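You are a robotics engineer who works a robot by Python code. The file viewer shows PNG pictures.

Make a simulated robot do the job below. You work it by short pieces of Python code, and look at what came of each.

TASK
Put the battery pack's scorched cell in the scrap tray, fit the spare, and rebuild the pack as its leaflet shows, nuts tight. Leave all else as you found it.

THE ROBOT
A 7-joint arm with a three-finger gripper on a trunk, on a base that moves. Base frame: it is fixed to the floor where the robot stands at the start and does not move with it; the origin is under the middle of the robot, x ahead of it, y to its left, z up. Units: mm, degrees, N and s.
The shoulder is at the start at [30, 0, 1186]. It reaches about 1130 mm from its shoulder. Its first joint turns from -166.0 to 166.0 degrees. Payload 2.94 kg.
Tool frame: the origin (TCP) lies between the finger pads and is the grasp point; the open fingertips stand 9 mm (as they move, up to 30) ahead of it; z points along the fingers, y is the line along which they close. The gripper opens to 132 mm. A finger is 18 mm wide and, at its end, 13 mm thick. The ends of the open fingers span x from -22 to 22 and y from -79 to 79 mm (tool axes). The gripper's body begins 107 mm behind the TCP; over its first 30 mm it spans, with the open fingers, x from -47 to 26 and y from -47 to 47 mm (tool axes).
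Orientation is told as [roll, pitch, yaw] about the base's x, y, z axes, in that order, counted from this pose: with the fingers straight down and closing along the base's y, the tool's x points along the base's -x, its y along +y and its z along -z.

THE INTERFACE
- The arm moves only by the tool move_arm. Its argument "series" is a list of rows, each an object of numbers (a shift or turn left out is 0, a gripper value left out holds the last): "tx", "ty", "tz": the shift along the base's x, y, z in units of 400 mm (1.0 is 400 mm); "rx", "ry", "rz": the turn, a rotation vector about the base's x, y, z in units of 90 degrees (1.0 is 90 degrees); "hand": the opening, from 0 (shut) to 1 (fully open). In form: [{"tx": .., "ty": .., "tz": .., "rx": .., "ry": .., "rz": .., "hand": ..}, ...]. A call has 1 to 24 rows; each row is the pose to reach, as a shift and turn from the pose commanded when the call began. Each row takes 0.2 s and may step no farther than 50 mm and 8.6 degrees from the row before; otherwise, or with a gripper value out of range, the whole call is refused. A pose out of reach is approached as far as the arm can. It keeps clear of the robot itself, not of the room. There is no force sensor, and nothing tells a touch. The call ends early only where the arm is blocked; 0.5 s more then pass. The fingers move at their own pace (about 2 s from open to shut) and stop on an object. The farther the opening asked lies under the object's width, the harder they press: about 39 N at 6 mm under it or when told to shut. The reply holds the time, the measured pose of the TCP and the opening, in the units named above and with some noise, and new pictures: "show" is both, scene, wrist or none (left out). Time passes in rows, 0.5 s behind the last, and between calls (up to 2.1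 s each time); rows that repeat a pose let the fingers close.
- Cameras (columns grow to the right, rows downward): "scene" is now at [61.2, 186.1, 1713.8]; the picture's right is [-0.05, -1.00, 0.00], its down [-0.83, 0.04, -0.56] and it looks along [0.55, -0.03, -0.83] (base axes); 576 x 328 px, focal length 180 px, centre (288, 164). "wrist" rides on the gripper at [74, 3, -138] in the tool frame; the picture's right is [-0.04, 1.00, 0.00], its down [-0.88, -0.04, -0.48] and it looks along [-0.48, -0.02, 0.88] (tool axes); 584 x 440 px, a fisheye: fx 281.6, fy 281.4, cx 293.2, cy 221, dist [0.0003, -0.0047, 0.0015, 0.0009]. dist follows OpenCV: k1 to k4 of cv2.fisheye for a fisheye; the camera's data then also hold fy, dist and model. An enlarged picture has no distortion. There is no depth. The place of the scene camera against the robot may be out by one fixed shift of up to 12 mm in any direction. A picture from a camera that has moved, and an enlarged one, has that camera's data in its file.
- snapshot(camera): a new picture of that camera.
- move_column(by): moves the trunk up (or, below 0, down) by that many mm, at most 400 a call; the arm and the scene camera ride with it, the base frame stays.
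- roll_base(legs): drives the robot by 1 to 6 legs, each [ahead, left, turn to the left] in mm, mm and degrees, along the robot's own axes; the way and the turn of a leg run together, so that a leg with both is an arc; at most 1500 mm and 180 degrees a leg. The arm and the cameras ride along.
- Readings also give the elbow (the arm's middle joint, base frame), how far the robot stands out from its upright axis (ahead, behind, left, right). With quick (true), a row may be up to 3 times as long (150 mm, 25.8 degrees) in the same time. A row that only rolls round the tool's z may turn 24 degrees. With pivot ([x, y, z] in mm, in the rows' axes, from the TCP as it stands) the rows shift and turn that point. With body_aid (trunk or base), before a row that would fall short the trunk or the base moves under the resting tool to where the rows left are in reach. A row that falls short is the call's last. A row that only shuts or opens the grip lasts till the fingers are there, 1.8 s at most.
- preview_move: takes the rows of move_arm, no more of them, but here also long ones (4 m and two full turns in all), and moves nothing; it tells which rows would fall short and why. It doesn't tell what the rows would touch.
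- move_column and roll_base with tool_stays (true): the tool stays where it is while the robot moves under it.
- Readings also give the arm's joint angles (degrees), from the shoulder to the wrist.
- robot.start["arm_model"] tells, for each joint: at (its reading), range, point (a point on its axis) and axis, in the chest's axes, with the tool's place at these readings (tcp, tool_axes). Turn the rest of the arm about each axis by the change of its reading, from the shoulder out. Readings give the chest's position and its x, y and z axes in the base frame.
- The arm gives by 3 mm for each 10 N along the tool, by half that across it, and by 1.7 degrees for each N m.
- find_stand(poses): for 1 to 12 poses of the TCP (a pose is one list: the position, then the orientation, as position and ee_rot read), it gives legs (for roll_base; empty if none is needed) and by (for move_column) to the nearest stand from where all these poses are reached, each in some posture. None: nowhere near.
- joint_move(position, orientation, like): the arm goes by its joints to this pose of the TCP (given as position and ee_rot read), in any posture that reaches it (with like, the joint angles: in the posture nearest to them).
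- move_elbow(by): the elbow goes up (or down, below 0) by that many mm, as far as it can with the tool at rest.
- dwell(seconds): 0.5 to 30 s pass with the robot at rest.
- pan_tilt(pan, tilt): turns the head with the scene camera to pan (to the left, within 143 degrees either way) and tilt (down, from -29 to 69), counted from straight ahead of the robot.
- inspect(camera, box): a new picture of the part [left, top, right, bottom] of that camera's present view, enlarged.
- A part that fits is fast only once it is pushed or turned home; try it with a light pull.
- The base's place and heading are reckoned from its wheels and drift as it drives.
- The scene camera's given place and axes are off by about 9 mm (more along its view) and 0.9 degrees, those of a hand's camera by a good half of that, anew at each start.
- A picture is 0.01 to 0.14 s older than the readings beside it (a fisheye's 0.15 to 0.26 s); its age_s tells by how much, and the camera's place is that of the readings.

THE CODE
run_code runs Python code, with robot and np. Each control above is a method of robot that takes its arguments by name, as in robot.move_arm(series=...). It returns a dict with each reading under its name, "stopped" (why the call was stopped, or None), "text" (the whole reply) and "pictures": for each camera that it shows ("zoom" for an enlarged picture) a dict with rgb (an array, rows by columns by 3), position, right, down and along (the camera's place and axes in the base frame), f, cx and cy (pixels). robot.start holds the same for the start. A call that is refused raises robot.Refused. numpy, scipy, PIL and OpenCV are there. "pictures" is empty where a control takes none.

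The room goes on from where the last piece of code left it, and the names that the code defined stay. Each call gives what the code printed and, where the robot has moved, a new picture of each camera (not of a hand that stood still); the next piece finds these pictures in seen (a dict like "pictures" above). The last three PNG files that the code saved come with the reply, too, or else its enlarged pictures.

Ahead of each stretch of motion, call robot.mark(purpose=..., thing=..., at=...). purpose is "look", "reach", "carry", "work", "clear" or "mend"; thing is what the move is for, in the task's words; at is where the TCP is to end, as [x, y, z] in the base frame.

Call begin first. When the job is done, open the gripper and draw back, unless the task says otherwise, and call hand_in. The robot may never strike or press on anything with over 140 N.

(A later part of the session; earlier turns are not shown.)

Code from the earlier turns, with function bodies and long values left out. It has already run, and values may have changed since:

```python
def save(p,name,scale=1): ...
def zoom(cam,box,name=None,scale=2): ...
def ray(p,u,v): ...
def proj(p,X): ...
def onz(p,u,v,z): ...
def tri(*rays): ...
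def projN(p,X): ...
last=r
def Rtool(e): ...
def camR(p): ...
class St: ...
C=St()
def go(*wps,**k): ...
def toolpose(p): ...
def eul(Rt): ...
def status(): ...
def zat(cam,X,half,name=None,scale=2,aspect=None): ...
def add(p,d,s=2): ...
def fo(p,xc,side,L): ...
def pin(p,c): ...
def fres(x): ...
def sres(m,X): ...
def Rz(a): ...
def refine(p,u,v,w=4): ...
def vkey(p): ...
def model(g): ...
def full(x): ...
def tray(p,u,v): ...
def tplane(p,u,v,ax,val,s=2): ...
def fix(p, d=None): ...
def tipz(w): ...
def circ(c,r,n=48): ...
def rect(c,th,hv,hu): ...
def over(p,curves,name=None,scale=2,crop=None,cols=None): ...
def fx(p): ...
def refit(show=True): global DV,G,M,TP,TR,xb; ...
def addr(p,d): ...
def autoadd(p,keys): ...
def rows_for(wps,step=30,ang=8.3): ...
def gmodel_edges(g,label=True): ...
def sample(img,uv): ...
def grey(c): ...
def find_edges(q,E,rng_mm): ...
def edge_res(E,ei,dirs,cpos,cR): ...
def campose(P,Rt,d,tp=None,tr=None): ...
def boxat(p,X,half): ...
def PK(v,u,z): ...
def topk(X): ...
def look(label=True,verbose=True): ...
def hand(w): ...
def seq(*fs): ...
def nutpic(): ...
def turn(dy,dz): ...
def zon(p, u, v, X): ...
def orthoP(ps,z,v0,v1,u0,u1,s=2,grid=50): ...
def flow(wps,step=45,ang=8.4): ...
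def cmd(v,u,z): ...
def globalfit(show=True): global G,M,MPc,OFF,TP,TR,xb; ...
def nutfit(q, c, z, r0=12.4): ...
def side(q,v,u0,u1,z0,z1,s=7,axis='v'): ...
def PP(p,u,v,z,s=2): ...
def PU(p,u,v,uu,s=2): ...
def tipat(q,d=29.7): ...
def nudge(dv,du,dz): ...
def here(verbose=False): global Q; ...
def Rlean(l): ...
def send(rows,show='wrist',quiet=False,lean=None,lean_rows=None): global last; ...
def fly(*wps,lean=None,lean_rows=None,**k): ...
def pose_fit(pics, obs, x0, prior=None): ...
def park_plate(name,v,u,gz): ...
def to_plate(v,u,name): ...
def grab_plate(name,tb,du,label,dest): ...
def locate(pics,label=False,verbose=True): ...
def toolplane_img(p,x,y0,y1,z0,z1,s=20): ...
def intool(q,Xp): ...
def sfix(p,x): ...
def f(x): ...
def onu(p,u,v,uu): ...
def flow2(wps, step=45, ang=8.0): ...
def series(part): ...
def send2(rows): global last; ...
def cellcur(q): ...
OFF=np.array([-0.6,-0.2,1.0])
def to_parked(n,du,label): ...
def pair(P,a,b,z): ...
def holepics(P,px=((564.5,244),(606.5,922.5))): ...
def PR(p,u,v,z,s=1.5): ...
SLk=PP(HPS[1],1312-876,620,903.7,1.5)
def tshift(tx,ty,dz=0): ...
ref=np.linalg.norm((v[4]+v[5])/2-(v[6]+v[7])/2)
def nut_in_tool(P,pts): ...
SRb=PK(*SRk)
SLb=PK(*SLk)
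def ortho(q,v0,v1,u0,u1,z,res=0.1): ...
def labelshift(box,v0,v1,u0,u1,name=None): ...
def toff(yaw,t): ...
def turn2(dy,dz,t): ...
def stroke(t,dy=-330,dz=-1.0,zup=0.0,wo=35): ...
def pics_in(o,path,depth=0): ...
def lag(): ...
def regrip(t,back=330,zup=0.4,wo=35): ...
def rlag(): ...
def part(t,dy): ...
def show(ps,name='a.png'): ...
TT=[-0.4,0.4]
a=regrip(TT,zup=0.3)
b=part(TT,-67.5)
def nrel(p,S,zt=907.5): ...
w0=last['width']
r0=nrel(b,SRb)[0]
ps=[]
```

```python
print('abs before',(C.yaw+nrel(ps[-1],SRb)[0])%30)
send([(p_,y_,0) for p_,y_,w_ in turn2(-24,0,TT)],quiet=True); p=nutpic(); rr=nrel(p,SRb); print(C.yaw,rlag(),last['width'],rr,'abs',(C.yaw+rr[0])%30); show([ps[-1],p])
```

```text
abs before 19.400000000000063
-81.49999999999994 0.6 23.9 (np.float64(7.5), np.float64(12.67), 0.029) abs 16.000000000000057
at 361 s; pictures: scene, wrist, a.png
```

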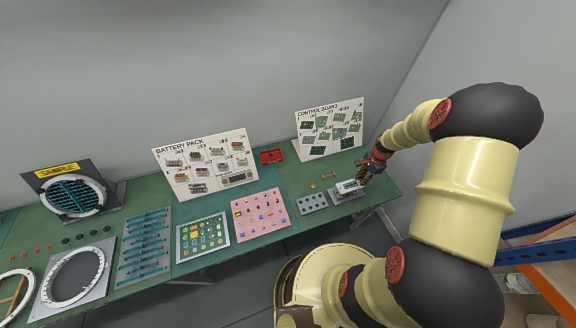

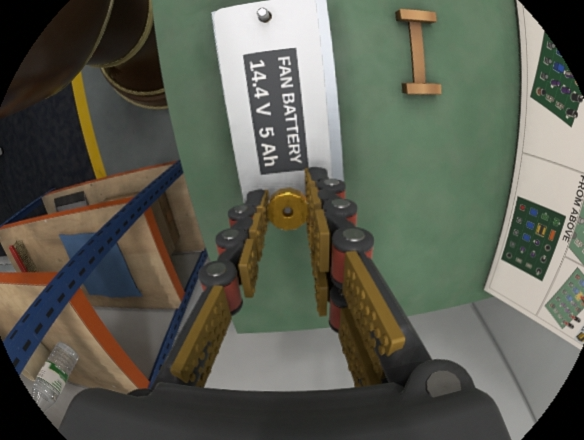

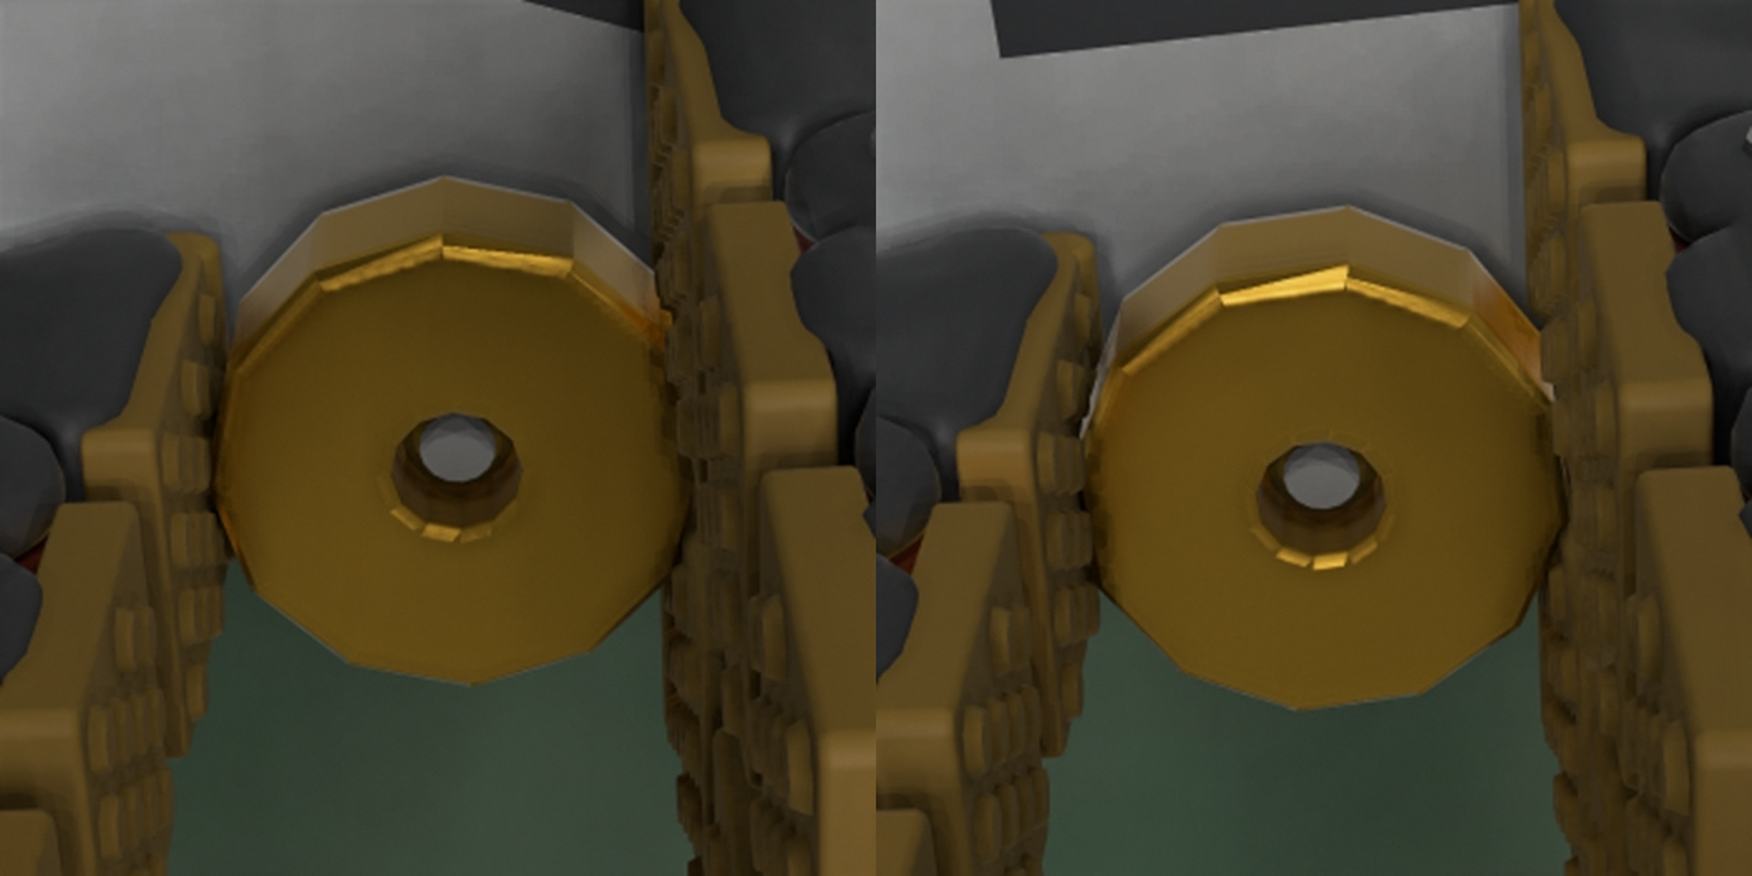

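```python
robot.mark(purpose='clear',thing='right nut',at=list(C.p+[0,0,30]))
send(hand(36),quiet=True); p=nutpic(); rr=nrel(p,SRb); print('abs after release',(C.yaw+rr[0])%30,rr); RN_END=p
k=here()
robot.mark(purpose='reach',thing='left nut',at=[763.5,184,834])
n1=np.array([763.5,184,0.])-OFF*[1,1,0]
wps=((np.r_[C.p[:2],946],None,None,12),(cmd(12,-35,960),-30,38),(cmd(65,95,950),100,None),(n1+[-3,-6,905],149,None),(n1+[0,0,875],None,None,22),(n1+[0,0,851],None,None,14))
rows=flow(wps); print(len(rows))
send(rows); NP=nutpic(); show([p,NP],'b.png'); save(NP,'a.png',2)
```

```text
abs after release 17.20000000000006 (np.float64(8.7), np.float64(12.53), 0.019)
at v,u,z [ -1.93 -59.07 921.39] yaw-pack -6.8 lean(v,u) deg [1.1 1.6] P-cmd [-1.05 -2.35 -4.63] w 36.7
36
t 370.4 cmd [764.1 184.2 851. ] 149.0 38 | cam-tool [762.96 182.55 852.3 ] [ -0.1   -0.07 148.85] | read [764.5, 183.0, 850.9] [-0.1, -0.1, 148.9] w 37.6 j [-1.3, 12.4, 49.3, 92.8, 0.4, 25.2, -148.4] chest z 1188.6
at 370 s; pictures: scene, wrist, b.png, a.png
```

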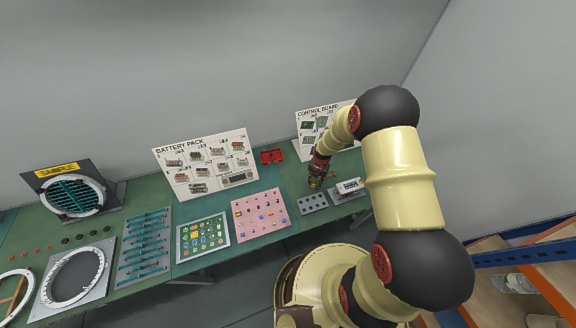

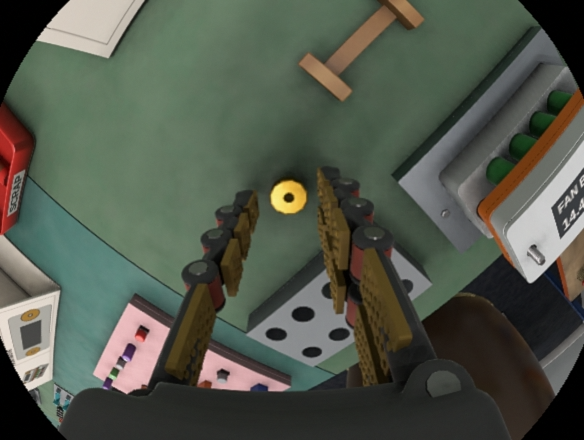

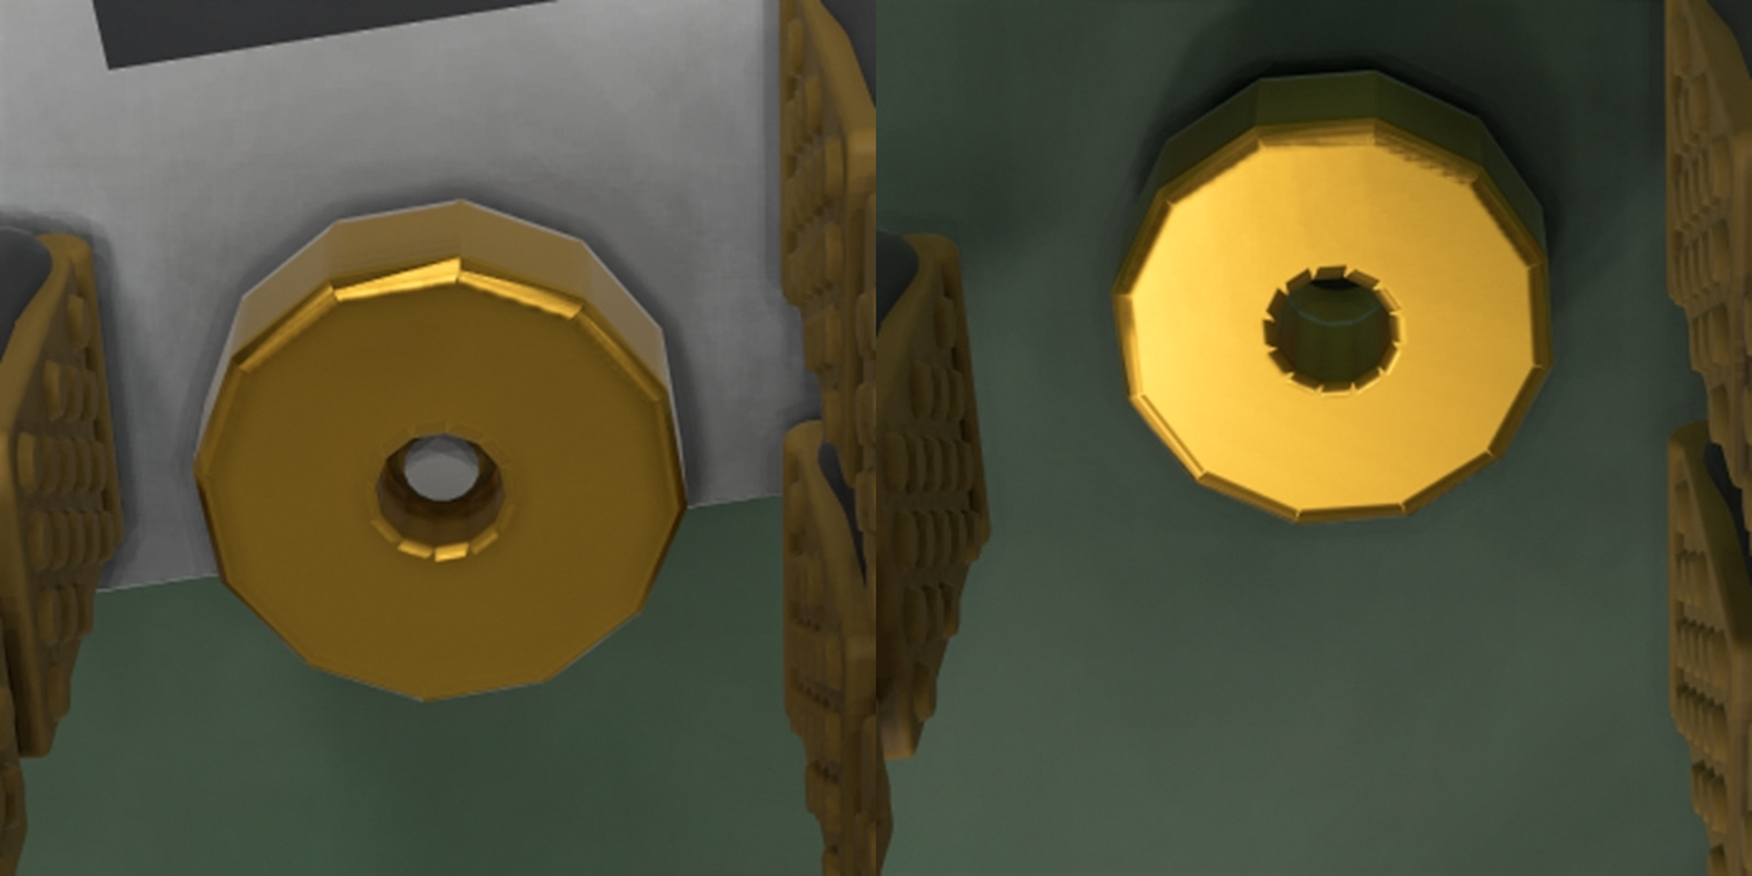

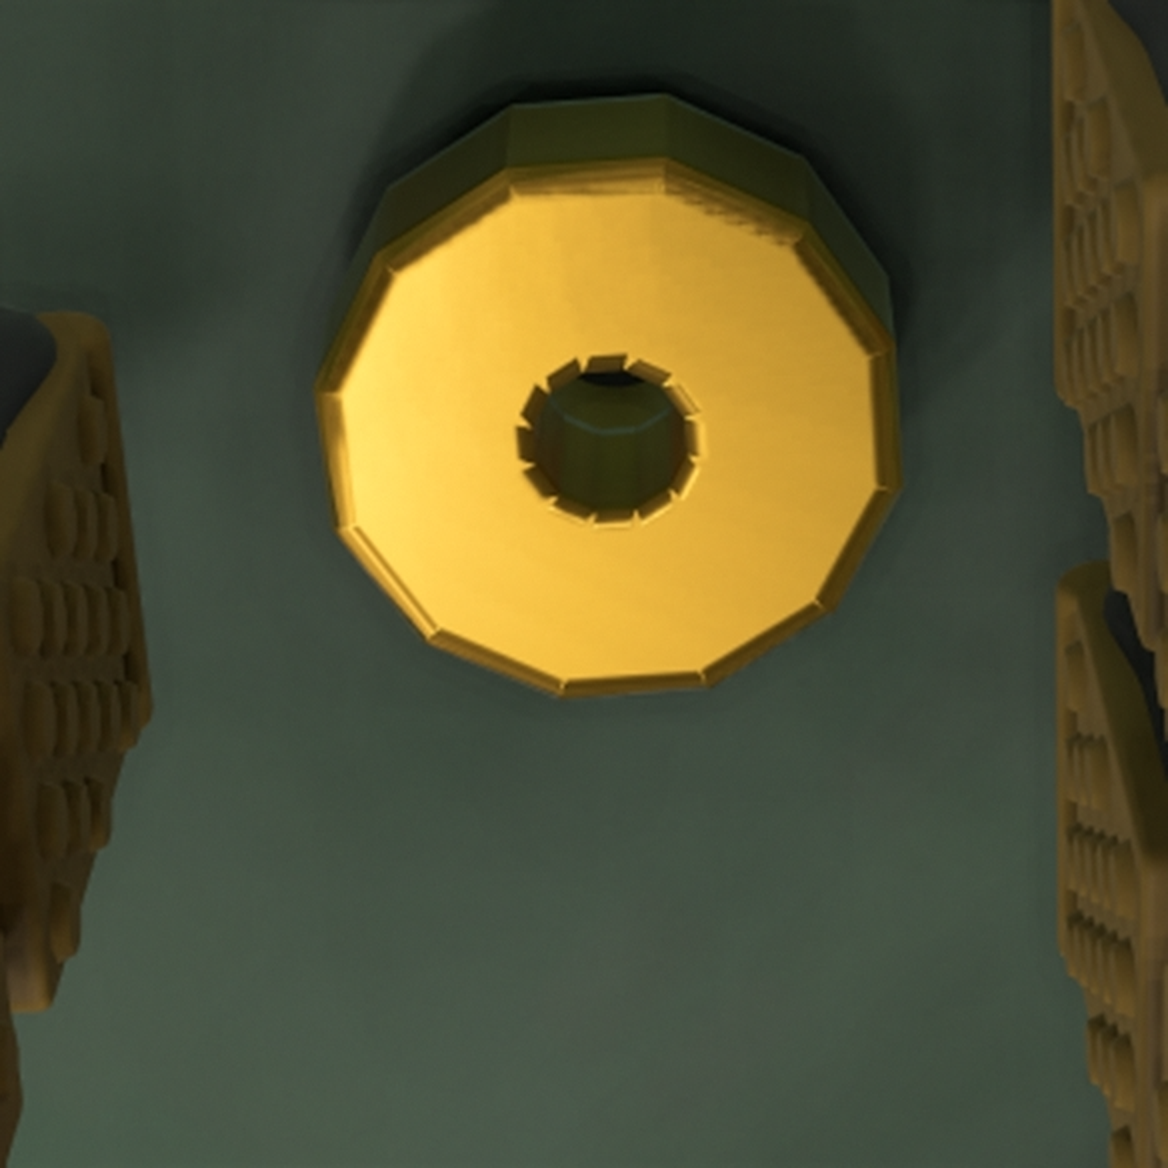

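```python
def nut_in_tool(P,pts,lo=14,hi=45):
    best=None
    for zt in np.arange(lo,hi,0.1):
        w=[tplane(P,*p,2,zt) for p in pts]; d=np.linalg.norm((w[4]+w[5])/2-(w[6]+w[7])/2)
        if best is None or abs(d-ref)<best[0]: best=(abs(d-ref),np.mean(w,0),[np.degrees(np.arctan2(*(w[i+1]-w[i])[[1,0]])).round(1) for i in (0,2,4,6)])
    return best[1],best[2]
n_,an=nut_in_tool(NP,[(512,194),(664,186),(564,681),(702,673),(339,393),(356,526),(871,355),(877,488)]); print(n_,an,tplane(NP,610,441,2,38.5))
c=tplane(NP,610,441,2,38.5)
fly((tshift(c[0],c[1]-0.4,-4),C.yaw+1.0,36),(tshift(c[0],c[1]-0.4,-17.7),None,34,7))
send(hand(15)); NP=nutpic(); save(NP,'a.png',2)
```

```text
[-1.7   0.52 39.7 ] [np.float64(89.6), np.float64(89.1), np.float64(178.1), np.float64(179.1)] [-1.18  0.54 38.5 ]
t 371.3 cmd [763.01 184.69 833.3 ] 150.0 34 | cam-tool [761.57 183.7  833.67] [  0.1   -0.13 150.02] | read [762.2, 183.3, 834.0] [0.1, -0.1, 150.1] w 33.6 j [-1.4, 14.2, 50.1, 91.9, 0.1, 23.7, -149.0] chest z 1188.6
t 372.5 cmd [763.01 184.69 833.3 ] 150.0 15 | cam-tool [761.76 183.49 833.14] [  0.15  -0.11 150.02] | read [762.5, 183.1, 833.5] [0.1, -0.1, 150.1] w 24.0 j [-1.4, 13.1, 52.2, 90.4, 0.0, 24.3, -148.9] chest z 1188.6
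at 373 s; pictures: scene, wrist, a.png
```

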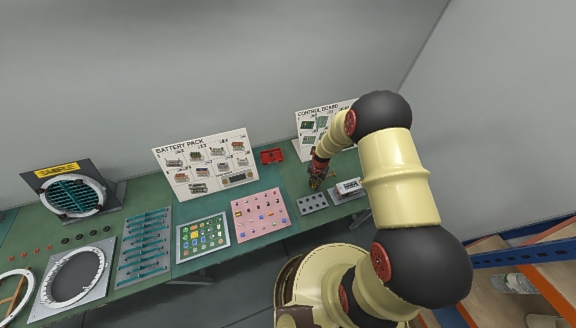

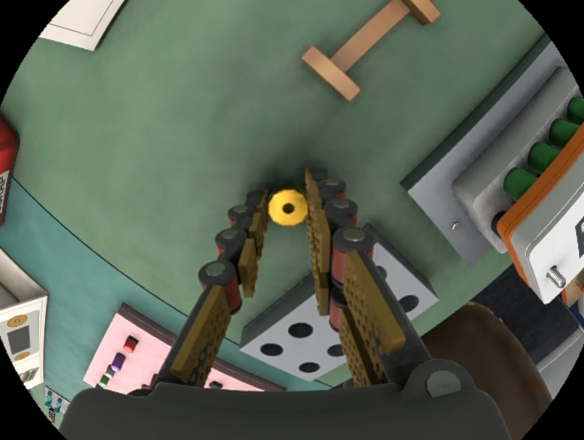

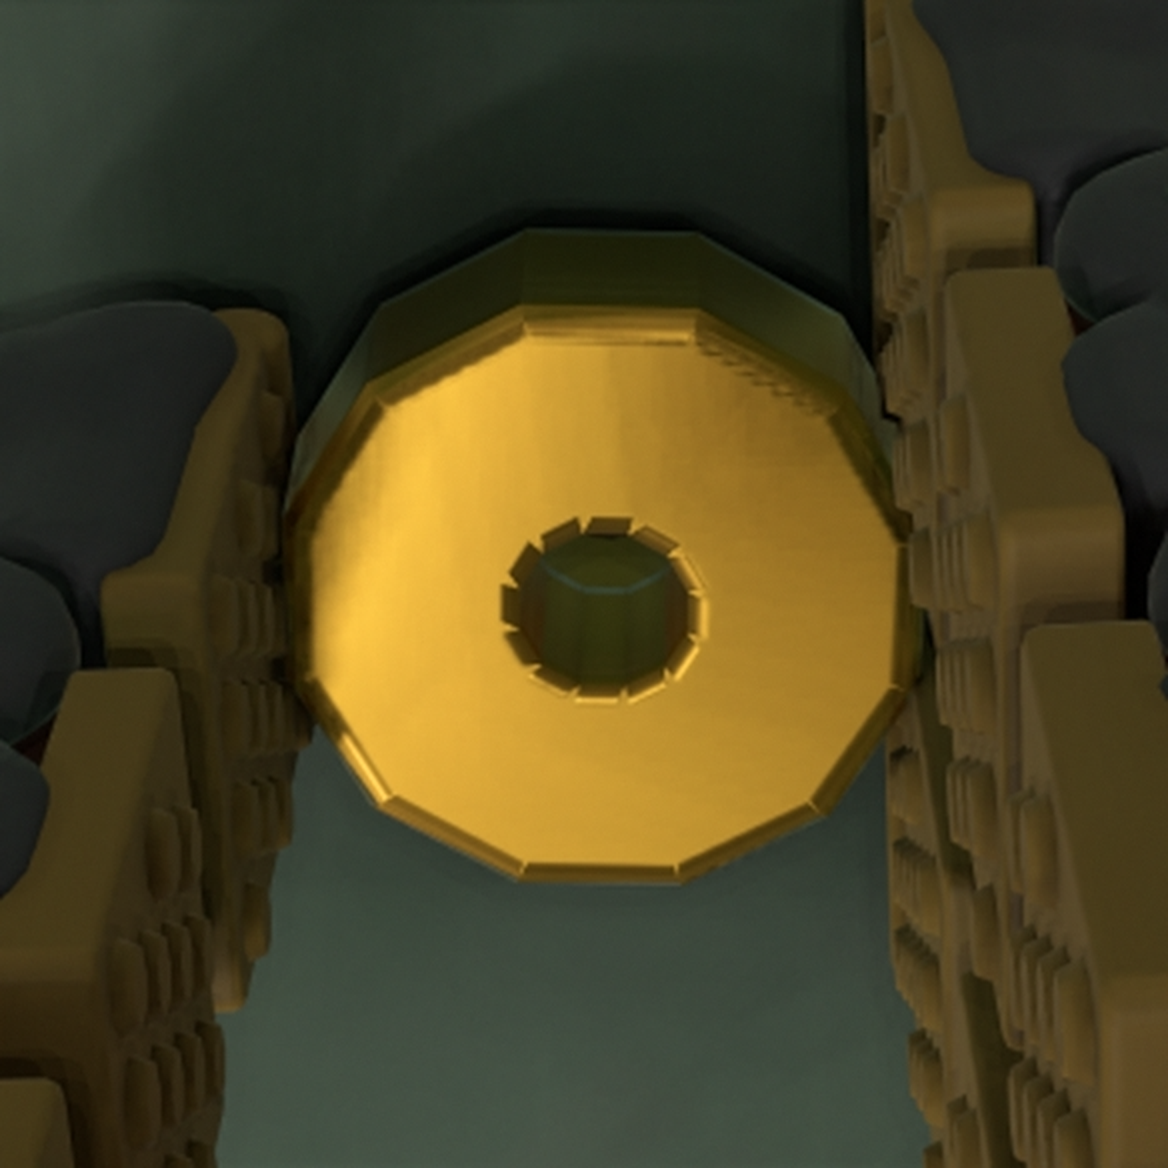

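```python
NT=tplane(NP,605,609.5,2,20.5); print(NT)
robot.mark(purpose='carry',thing='left nut',at=[SLb[0],SLb[1],932])
T=np.r_[SLb[:2],0]-OFF-toff(149,NT)
fly((nudge(0,0,6),None,None,5),(nudge(0,0,50),None,None,22),(cmd(78,133,940),149,None,32),(cmd(25,83,972),None,None,32),(T+[0,0,973],None,None,16))
k=here(); PS=zoom('wrist',[250,150,330,230],'a.png')
```

```text
[-0.52  0.6  20.5 ]
t 375.4 cmd [697.48  71.34 972.  ] 149.0 15 | cam-tool [696.57  69.78 972.09] [  0.01  -0.07 149.06] | read [698.0, 70.9, 971.8] [0.1, -0.2, 149.0] w 24.0 j [13.7, -6.3, 46.7, 103.9, 0.0, 35.8, -163.1] chest z 1186.1
at v,u,z [  1.85  59.65 971.4 ] yaw-pack 43.47 lean(v,u) deg [0.04 0.15] P-cmd [-0.06  0.84 -0.6 ] w 24.0
at 375 s; pictures: scene, wrist, a.png
```

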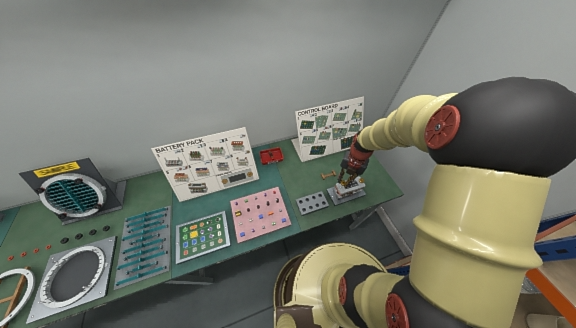

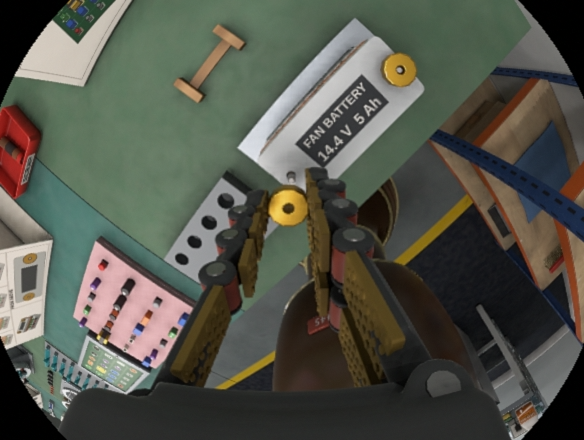

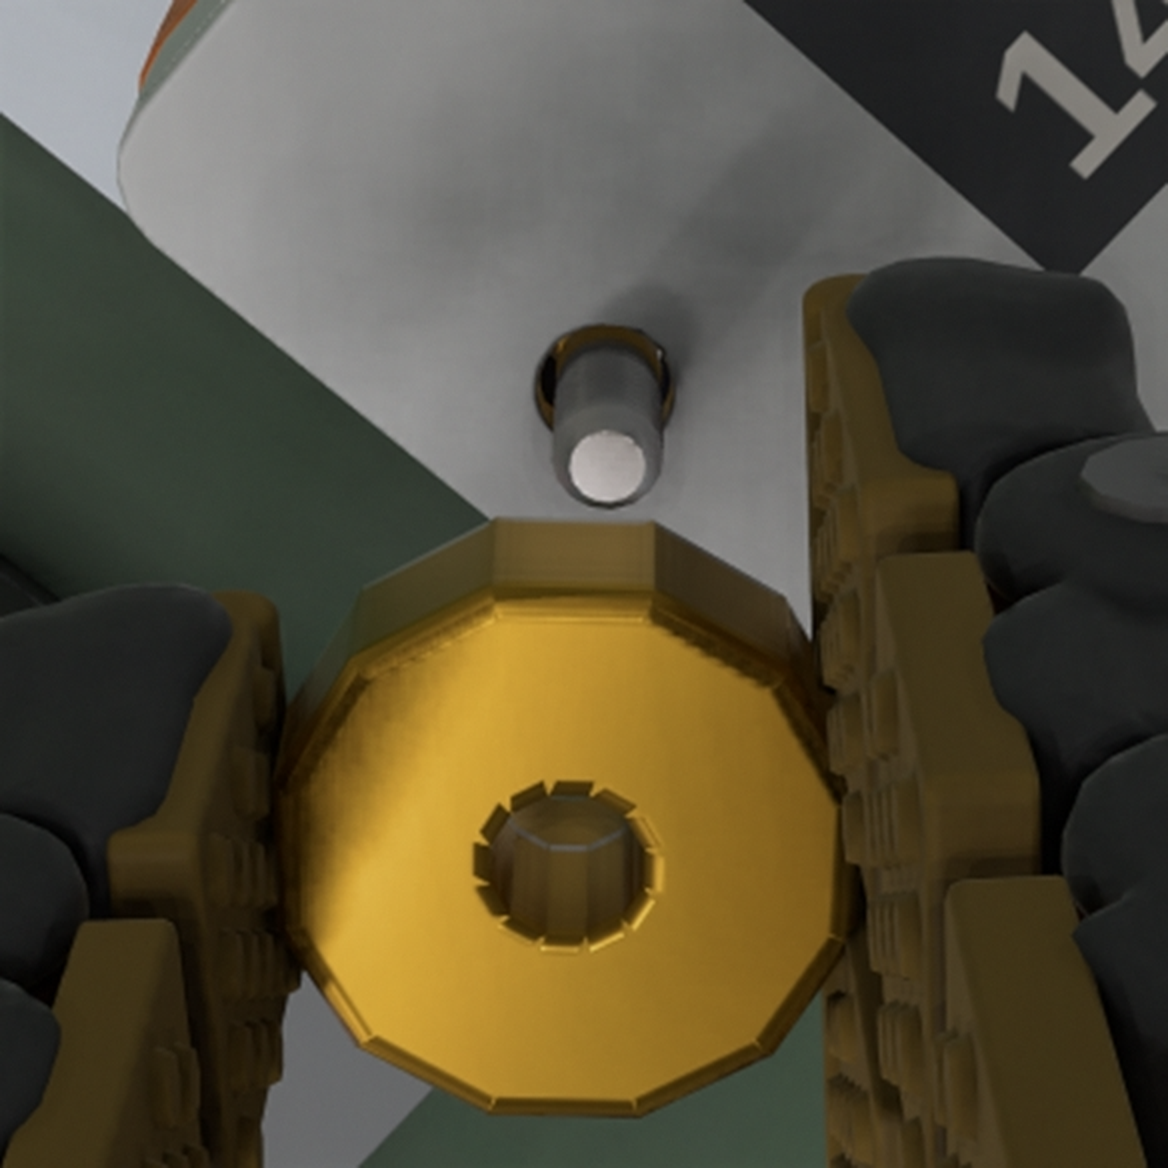

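```python
SL2=PP(PS,607,466,903.7); print(SL2,SLk,'cover hole',PP(PS,605,390,893.6))
PL=zoom('wrist',[285,95,385,195]); REF=ortho(fx(PL),-32,32,-45,45,893.6)
NBk=topk(Q['P']+toff(149,NT)); d=SL2-NBk; print(NBk,d)
fly((nudge(d[0],d[1],-12),None,None,10),(nudge(d[0],d[1],940.8-k[2]),None,None,7))
k=here(); NBk=topk(Q['P']+Q['Rt']@[NT[0],NT[1],34.3]); print(NBk,SL2)
print(labelshift([295,120,385,200],-10,14,20,37,'b.png')); NP=nutpic(); save(NP,'a.png',2)
```

```text
[  0.47  58.24 903.7 ] [  0.26  58.76 903.7 ] cover hole [  1.07  57.8  893.6 ]
[  1.06  59.61 971.4 ] [ -0.58  -1.38 -67.7 ]
t 376.9 cmd [697.29  69.86 941.4 ] 149.0 15 | cam-tool [695.19  68.4  941.34] [ -0.07   0.2  148.98] | read [696.9, 69.9, 940.7] [0.0, 0.2, 149.0] w 24.0 j [13.9, -4.1, 48.7, 103.3, 0.1, 31.7, -163.3] chest z 1186.1
at v,u,z [  0.76  57.34 942.44] yaw-pack 43.45 lean(v,u) deg [ 0.16 -0.05] P-cmd [-0.3  -0.19  1.04] w 24.0
[  0.06  57.28 908.14] [  0.47  58.24 903.7 ]
(array([-0.1, -0.1]), np.float32(0.8996407))
at 377 s; pictures: scene, wrist, b.png, a.png
```

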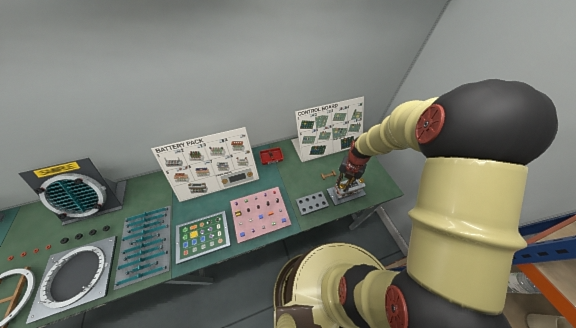

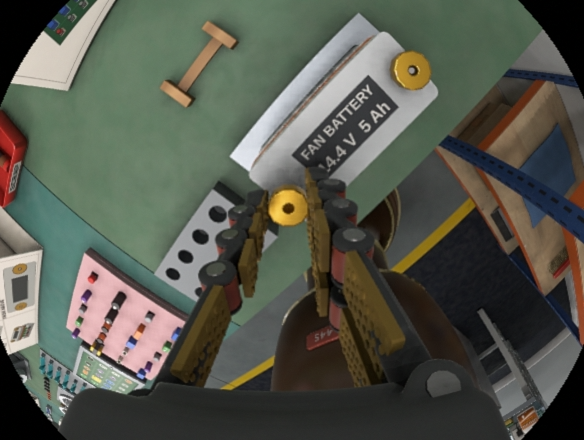

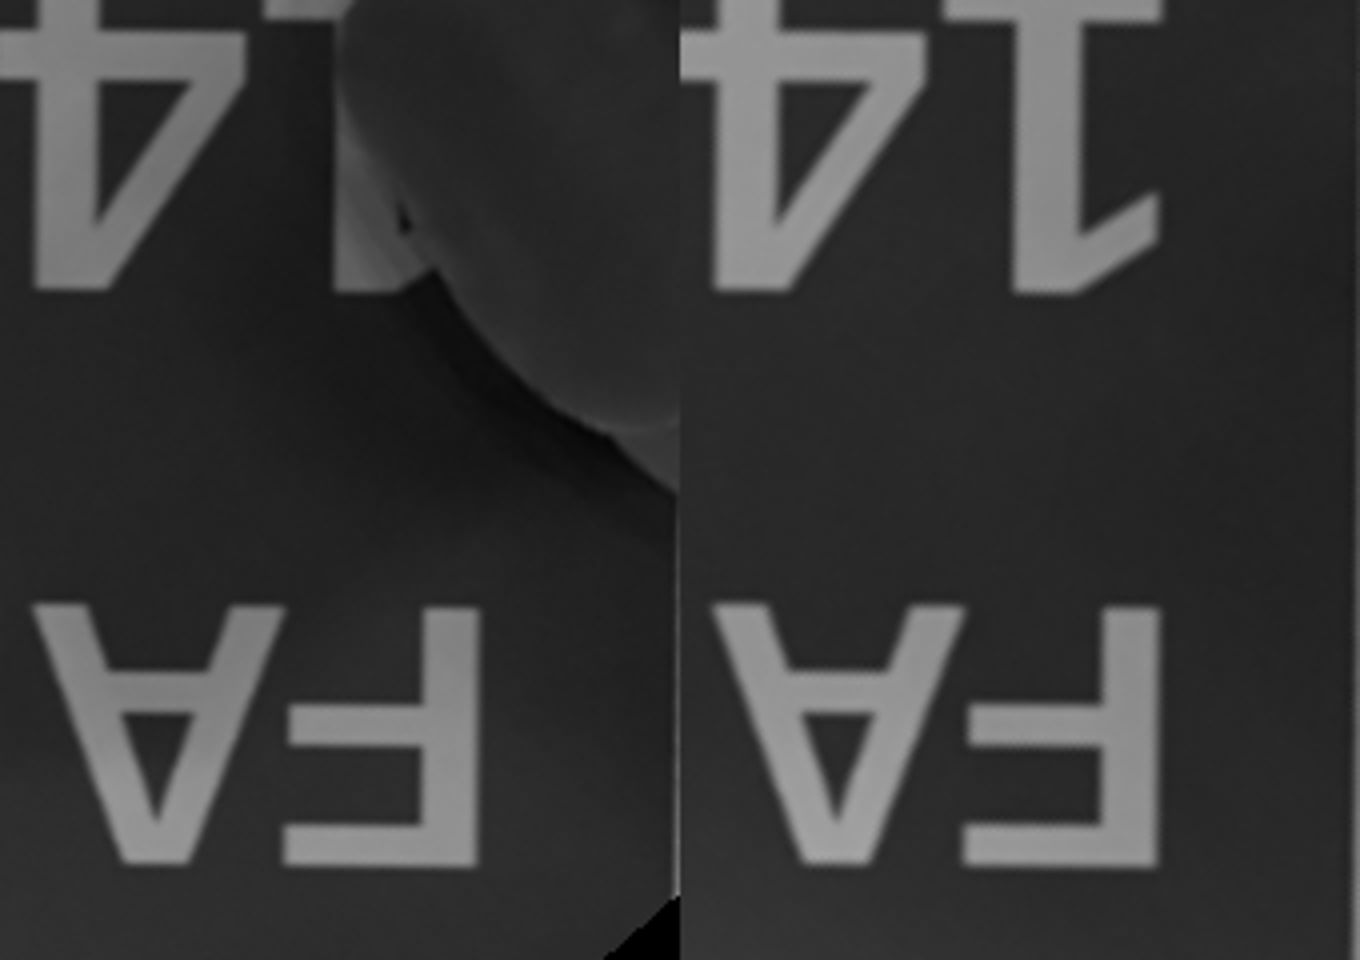

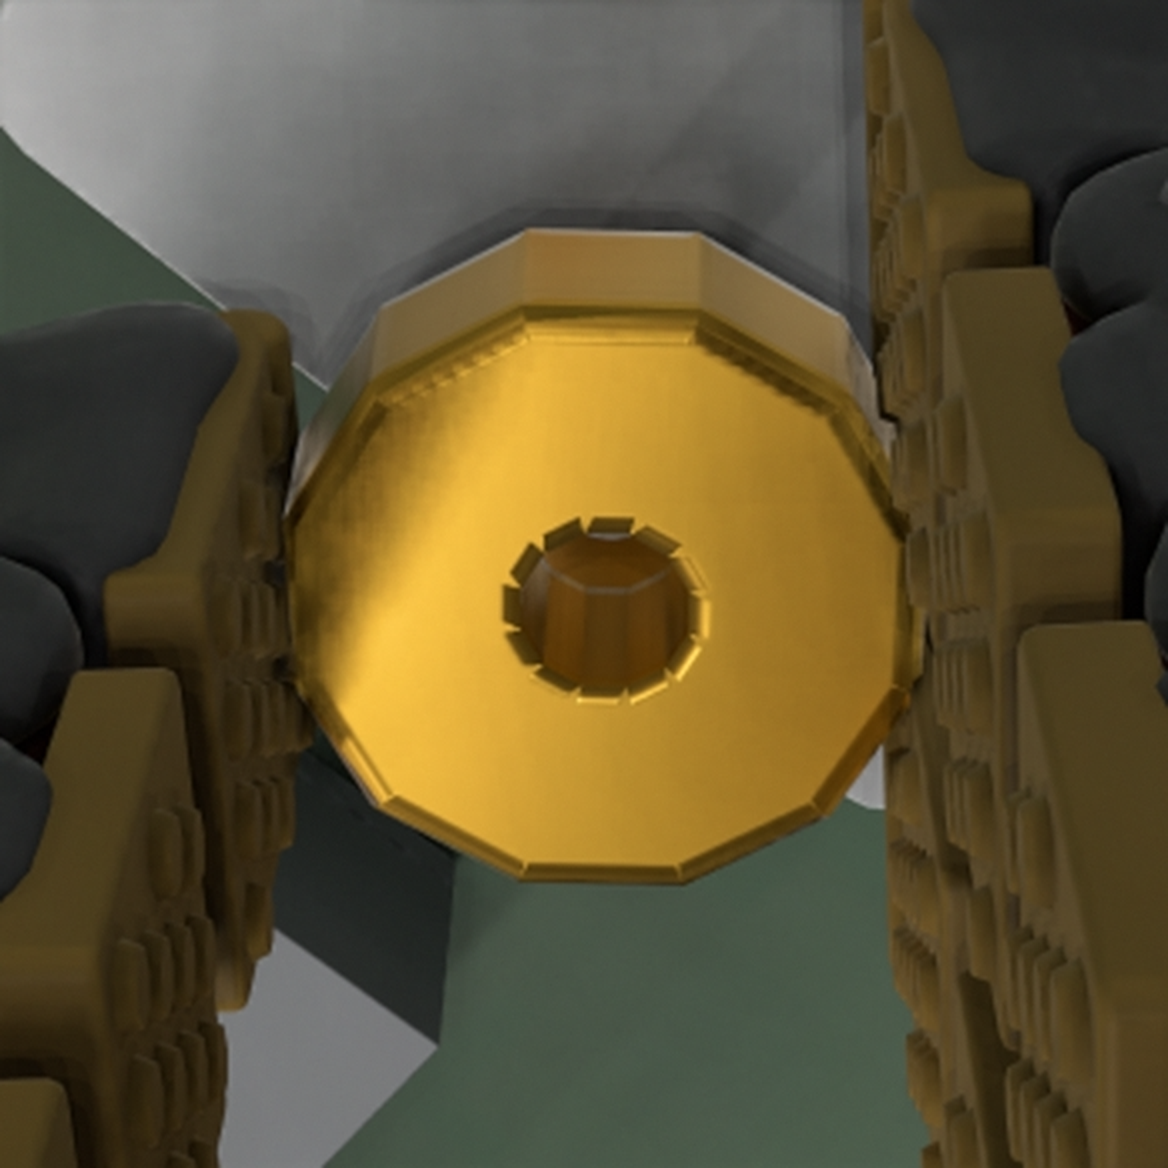

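```python
fly((nudge(0.45,0.85,-2.5),None,None,2),(nudge(0.45,0.85,931.0-C.p[2]),None,None,2.2))
k=here(); NP=nutpic(); save(NP,'a.png',2)
```

```text
t 378.5 cmd [697.49  70.8  931.  ] 149.0 15 | cam-tool [695.34  69.96 931.98] [ -0.05   0.17 148.92] | read [695.8, 71.2, 932.7] [0.0, 0.2, 149.0] w 24.0 j [13.7, -3.3, 49.3, 103.0, 0.1, 30.6, -163.2] chest z 1186.1
at v,u,z [  0.82  58.75 931.99] yaw-pack 43.46 lean(v,u) deg [ 0.1  -0.07] P-cmd [-0.82  0.24  0.99] w 24.0
at 379 s; pictures: scene, wrist, a.png
```

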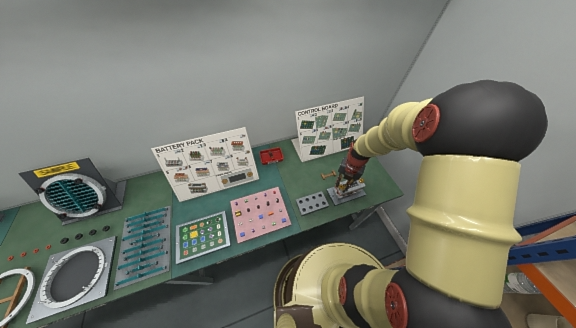

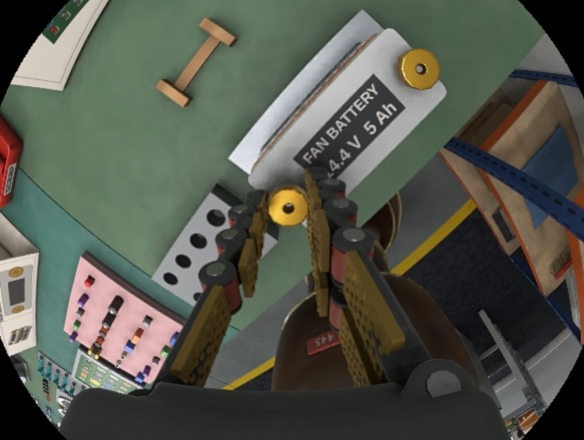

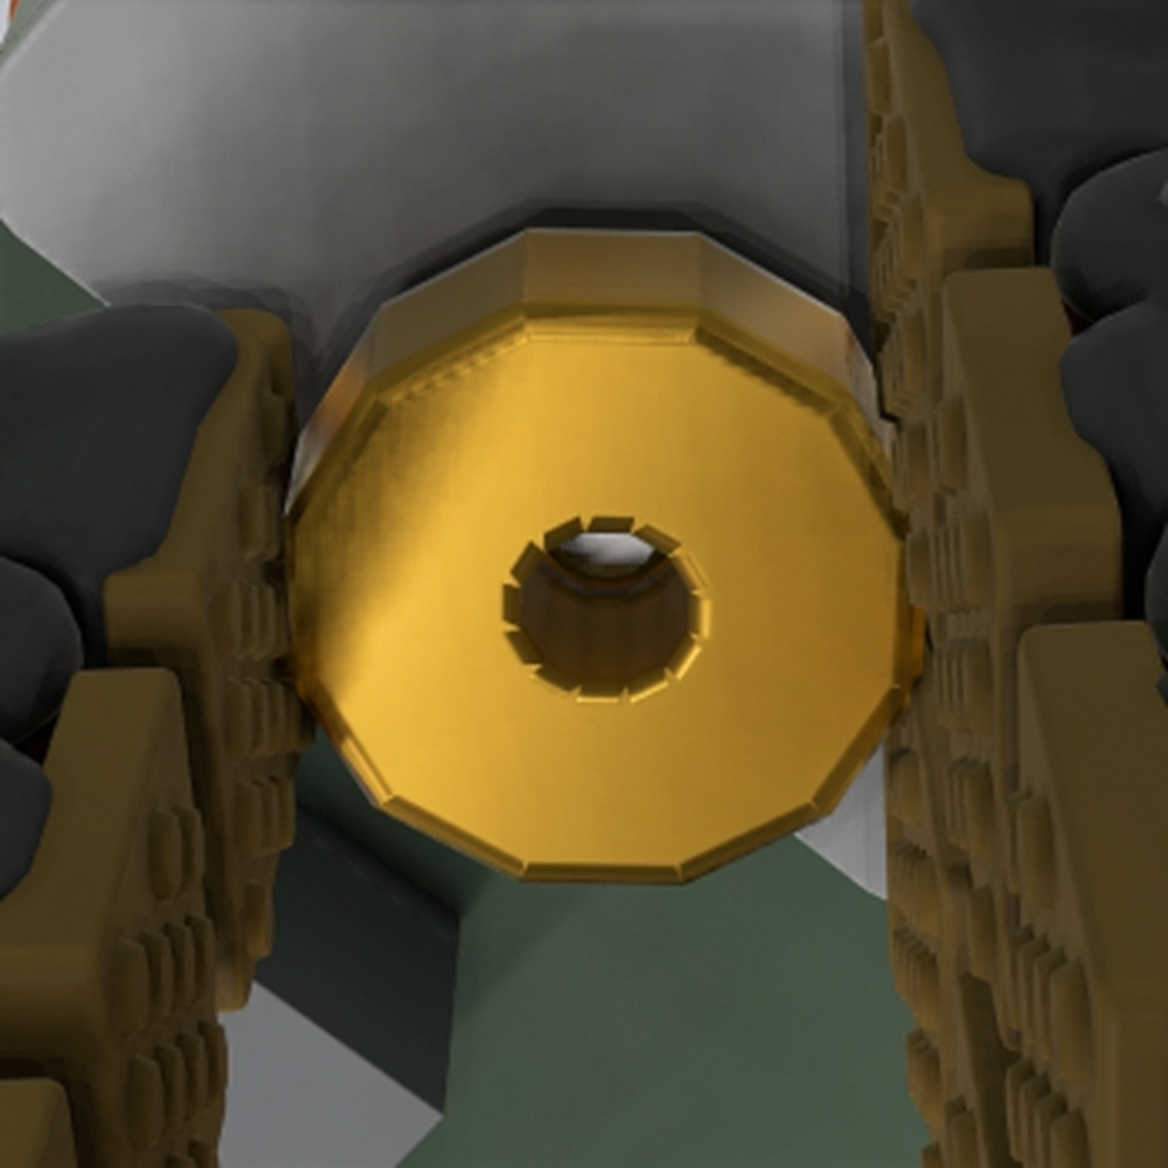

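```python
robot.mark(purpose='work',thing='left nut',at=[SLb[0],SLb[1],927])
rows=seq(lambda:[(C.p+[0,0,-1.5],C.yaw,C.w)],lambda:turn2(-330,-1.1,NT))
send(rows); k=here(); b=nutpic(); show([NP,b]); print(rlag(),nrel(b,SLb))
```

```text
t 382.4 cmd [697.27  71.14 928.4 ] -181.0 15 | cam-tool [695.95  70.62 930.84] [ -0.08   0.2  178.66] | read [697.0, 71.6, 931.2] [-0.1, 0.3, 178.8] w 24.0 j [13.8, -1.6, 47.2, 104.3, 0.3, 29.8, 166.7] chest z 1186.1
at v,u,z [  0.84  58.87 930.99] yaw-pack -15.61 lean(v,u) deg [0.15 0.08] P-cmd [-0.62  0.01  2.59] w 24.0
-0.2 (np.float64(-4.1), np.float64(12.43), 0.022)
at 382 s; pictures: scene, wrist, a.png
```

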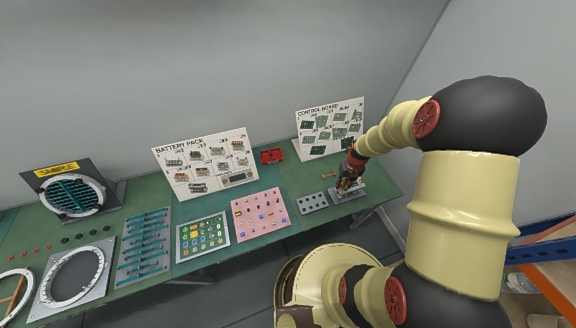

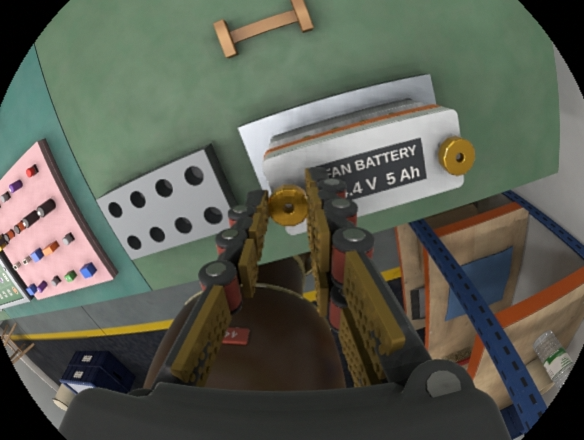

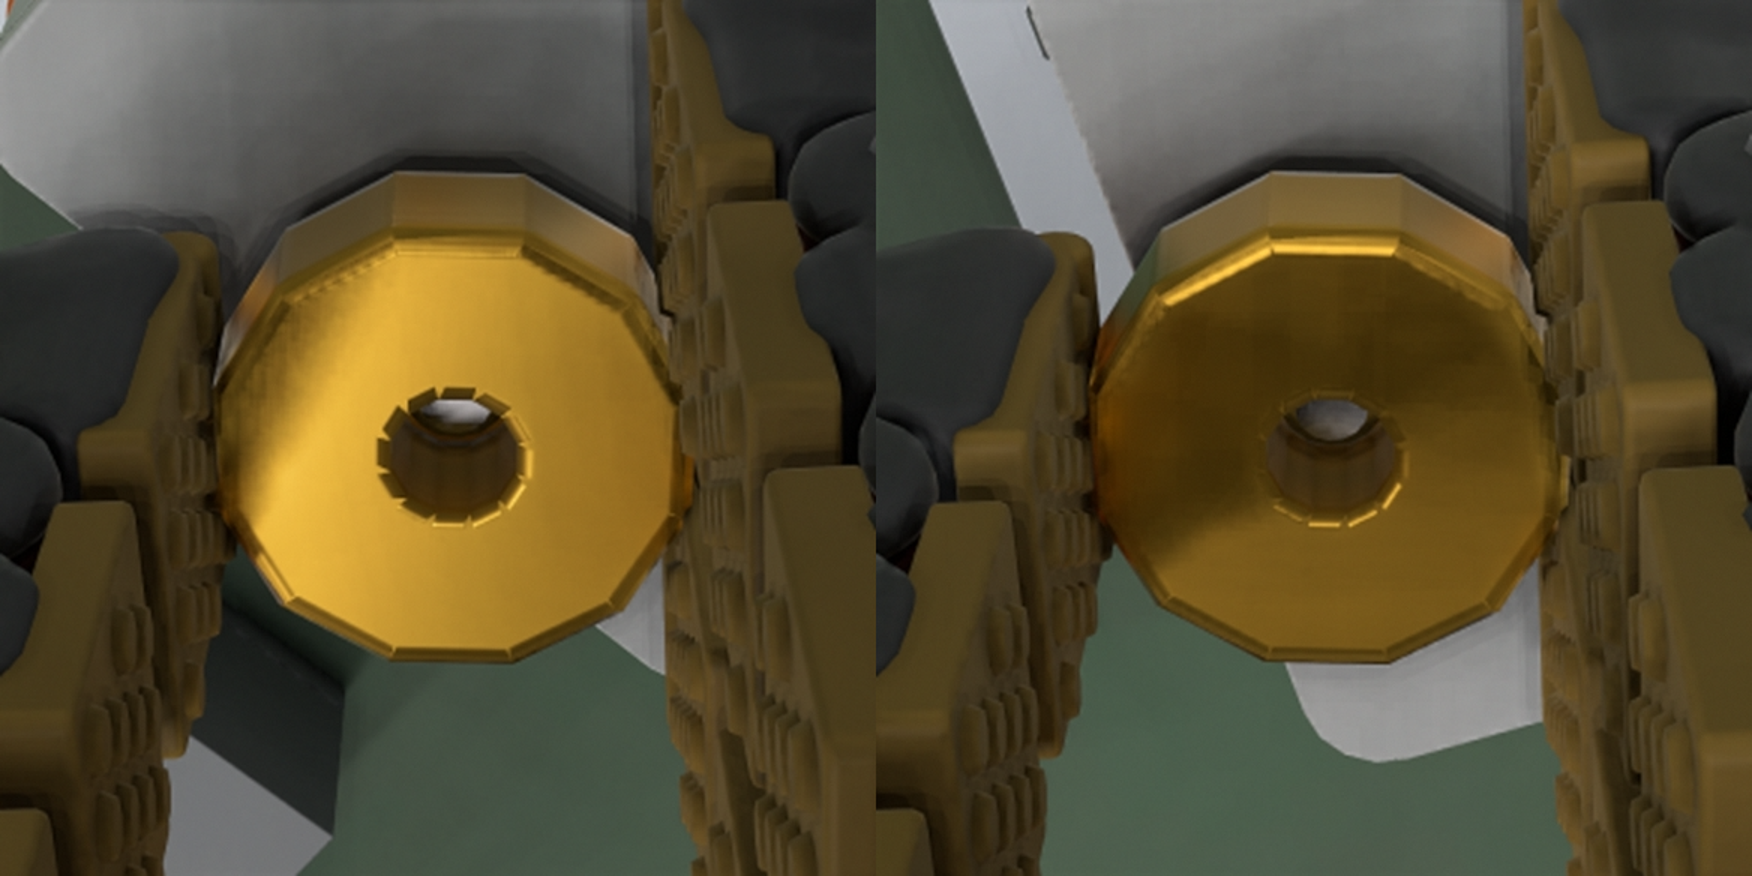

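```python
TT=[-0.4,0.5]; ps=[]
a=regrip(TT,back=327,zup=0.2); b=part(TT,-330); print(nrel(a,SLb),nrel(b,SLb)); ps+=[a,b]
a=regrip(TT,back=330,zup=0.2); b=part(TT,-330); print(nrel(a,SLb),nrel(b,SLb)); ps+=[b]
k=here(); show(ps); print(last['joint angles'])
```

```text
grip w 24.4 lag -0.3
yaw -184.00000000000006 lag -0.3 w 24.4 z 0.14999999999986358
(np.float64(0.1), np.float64(12.54), 0.027) (np.float64(0.1), np.float64(12.63), 0.027)
grip w 23.9 lag -0.4
yaw -184.00000000000006 lag -0.1 w 23.9 z 1.1999999999997044
(np.float64(0.6), np.float64(12.49), 0.029) (np.float64(-0.2), np.float64(12.54), 0.028)
at v,u,z [  0.66  58.86 928.33] yaw-pack -19.47 lean(v,u) deg [0.05 0.09] P-cmd [-0.81 -0.02  1.63] w 23.9
[13.7, 1.6, 42.7, 107.1, 0.1, 28.5, 170.0]
at 402 s; pictures: scene, wrist, a.png
```

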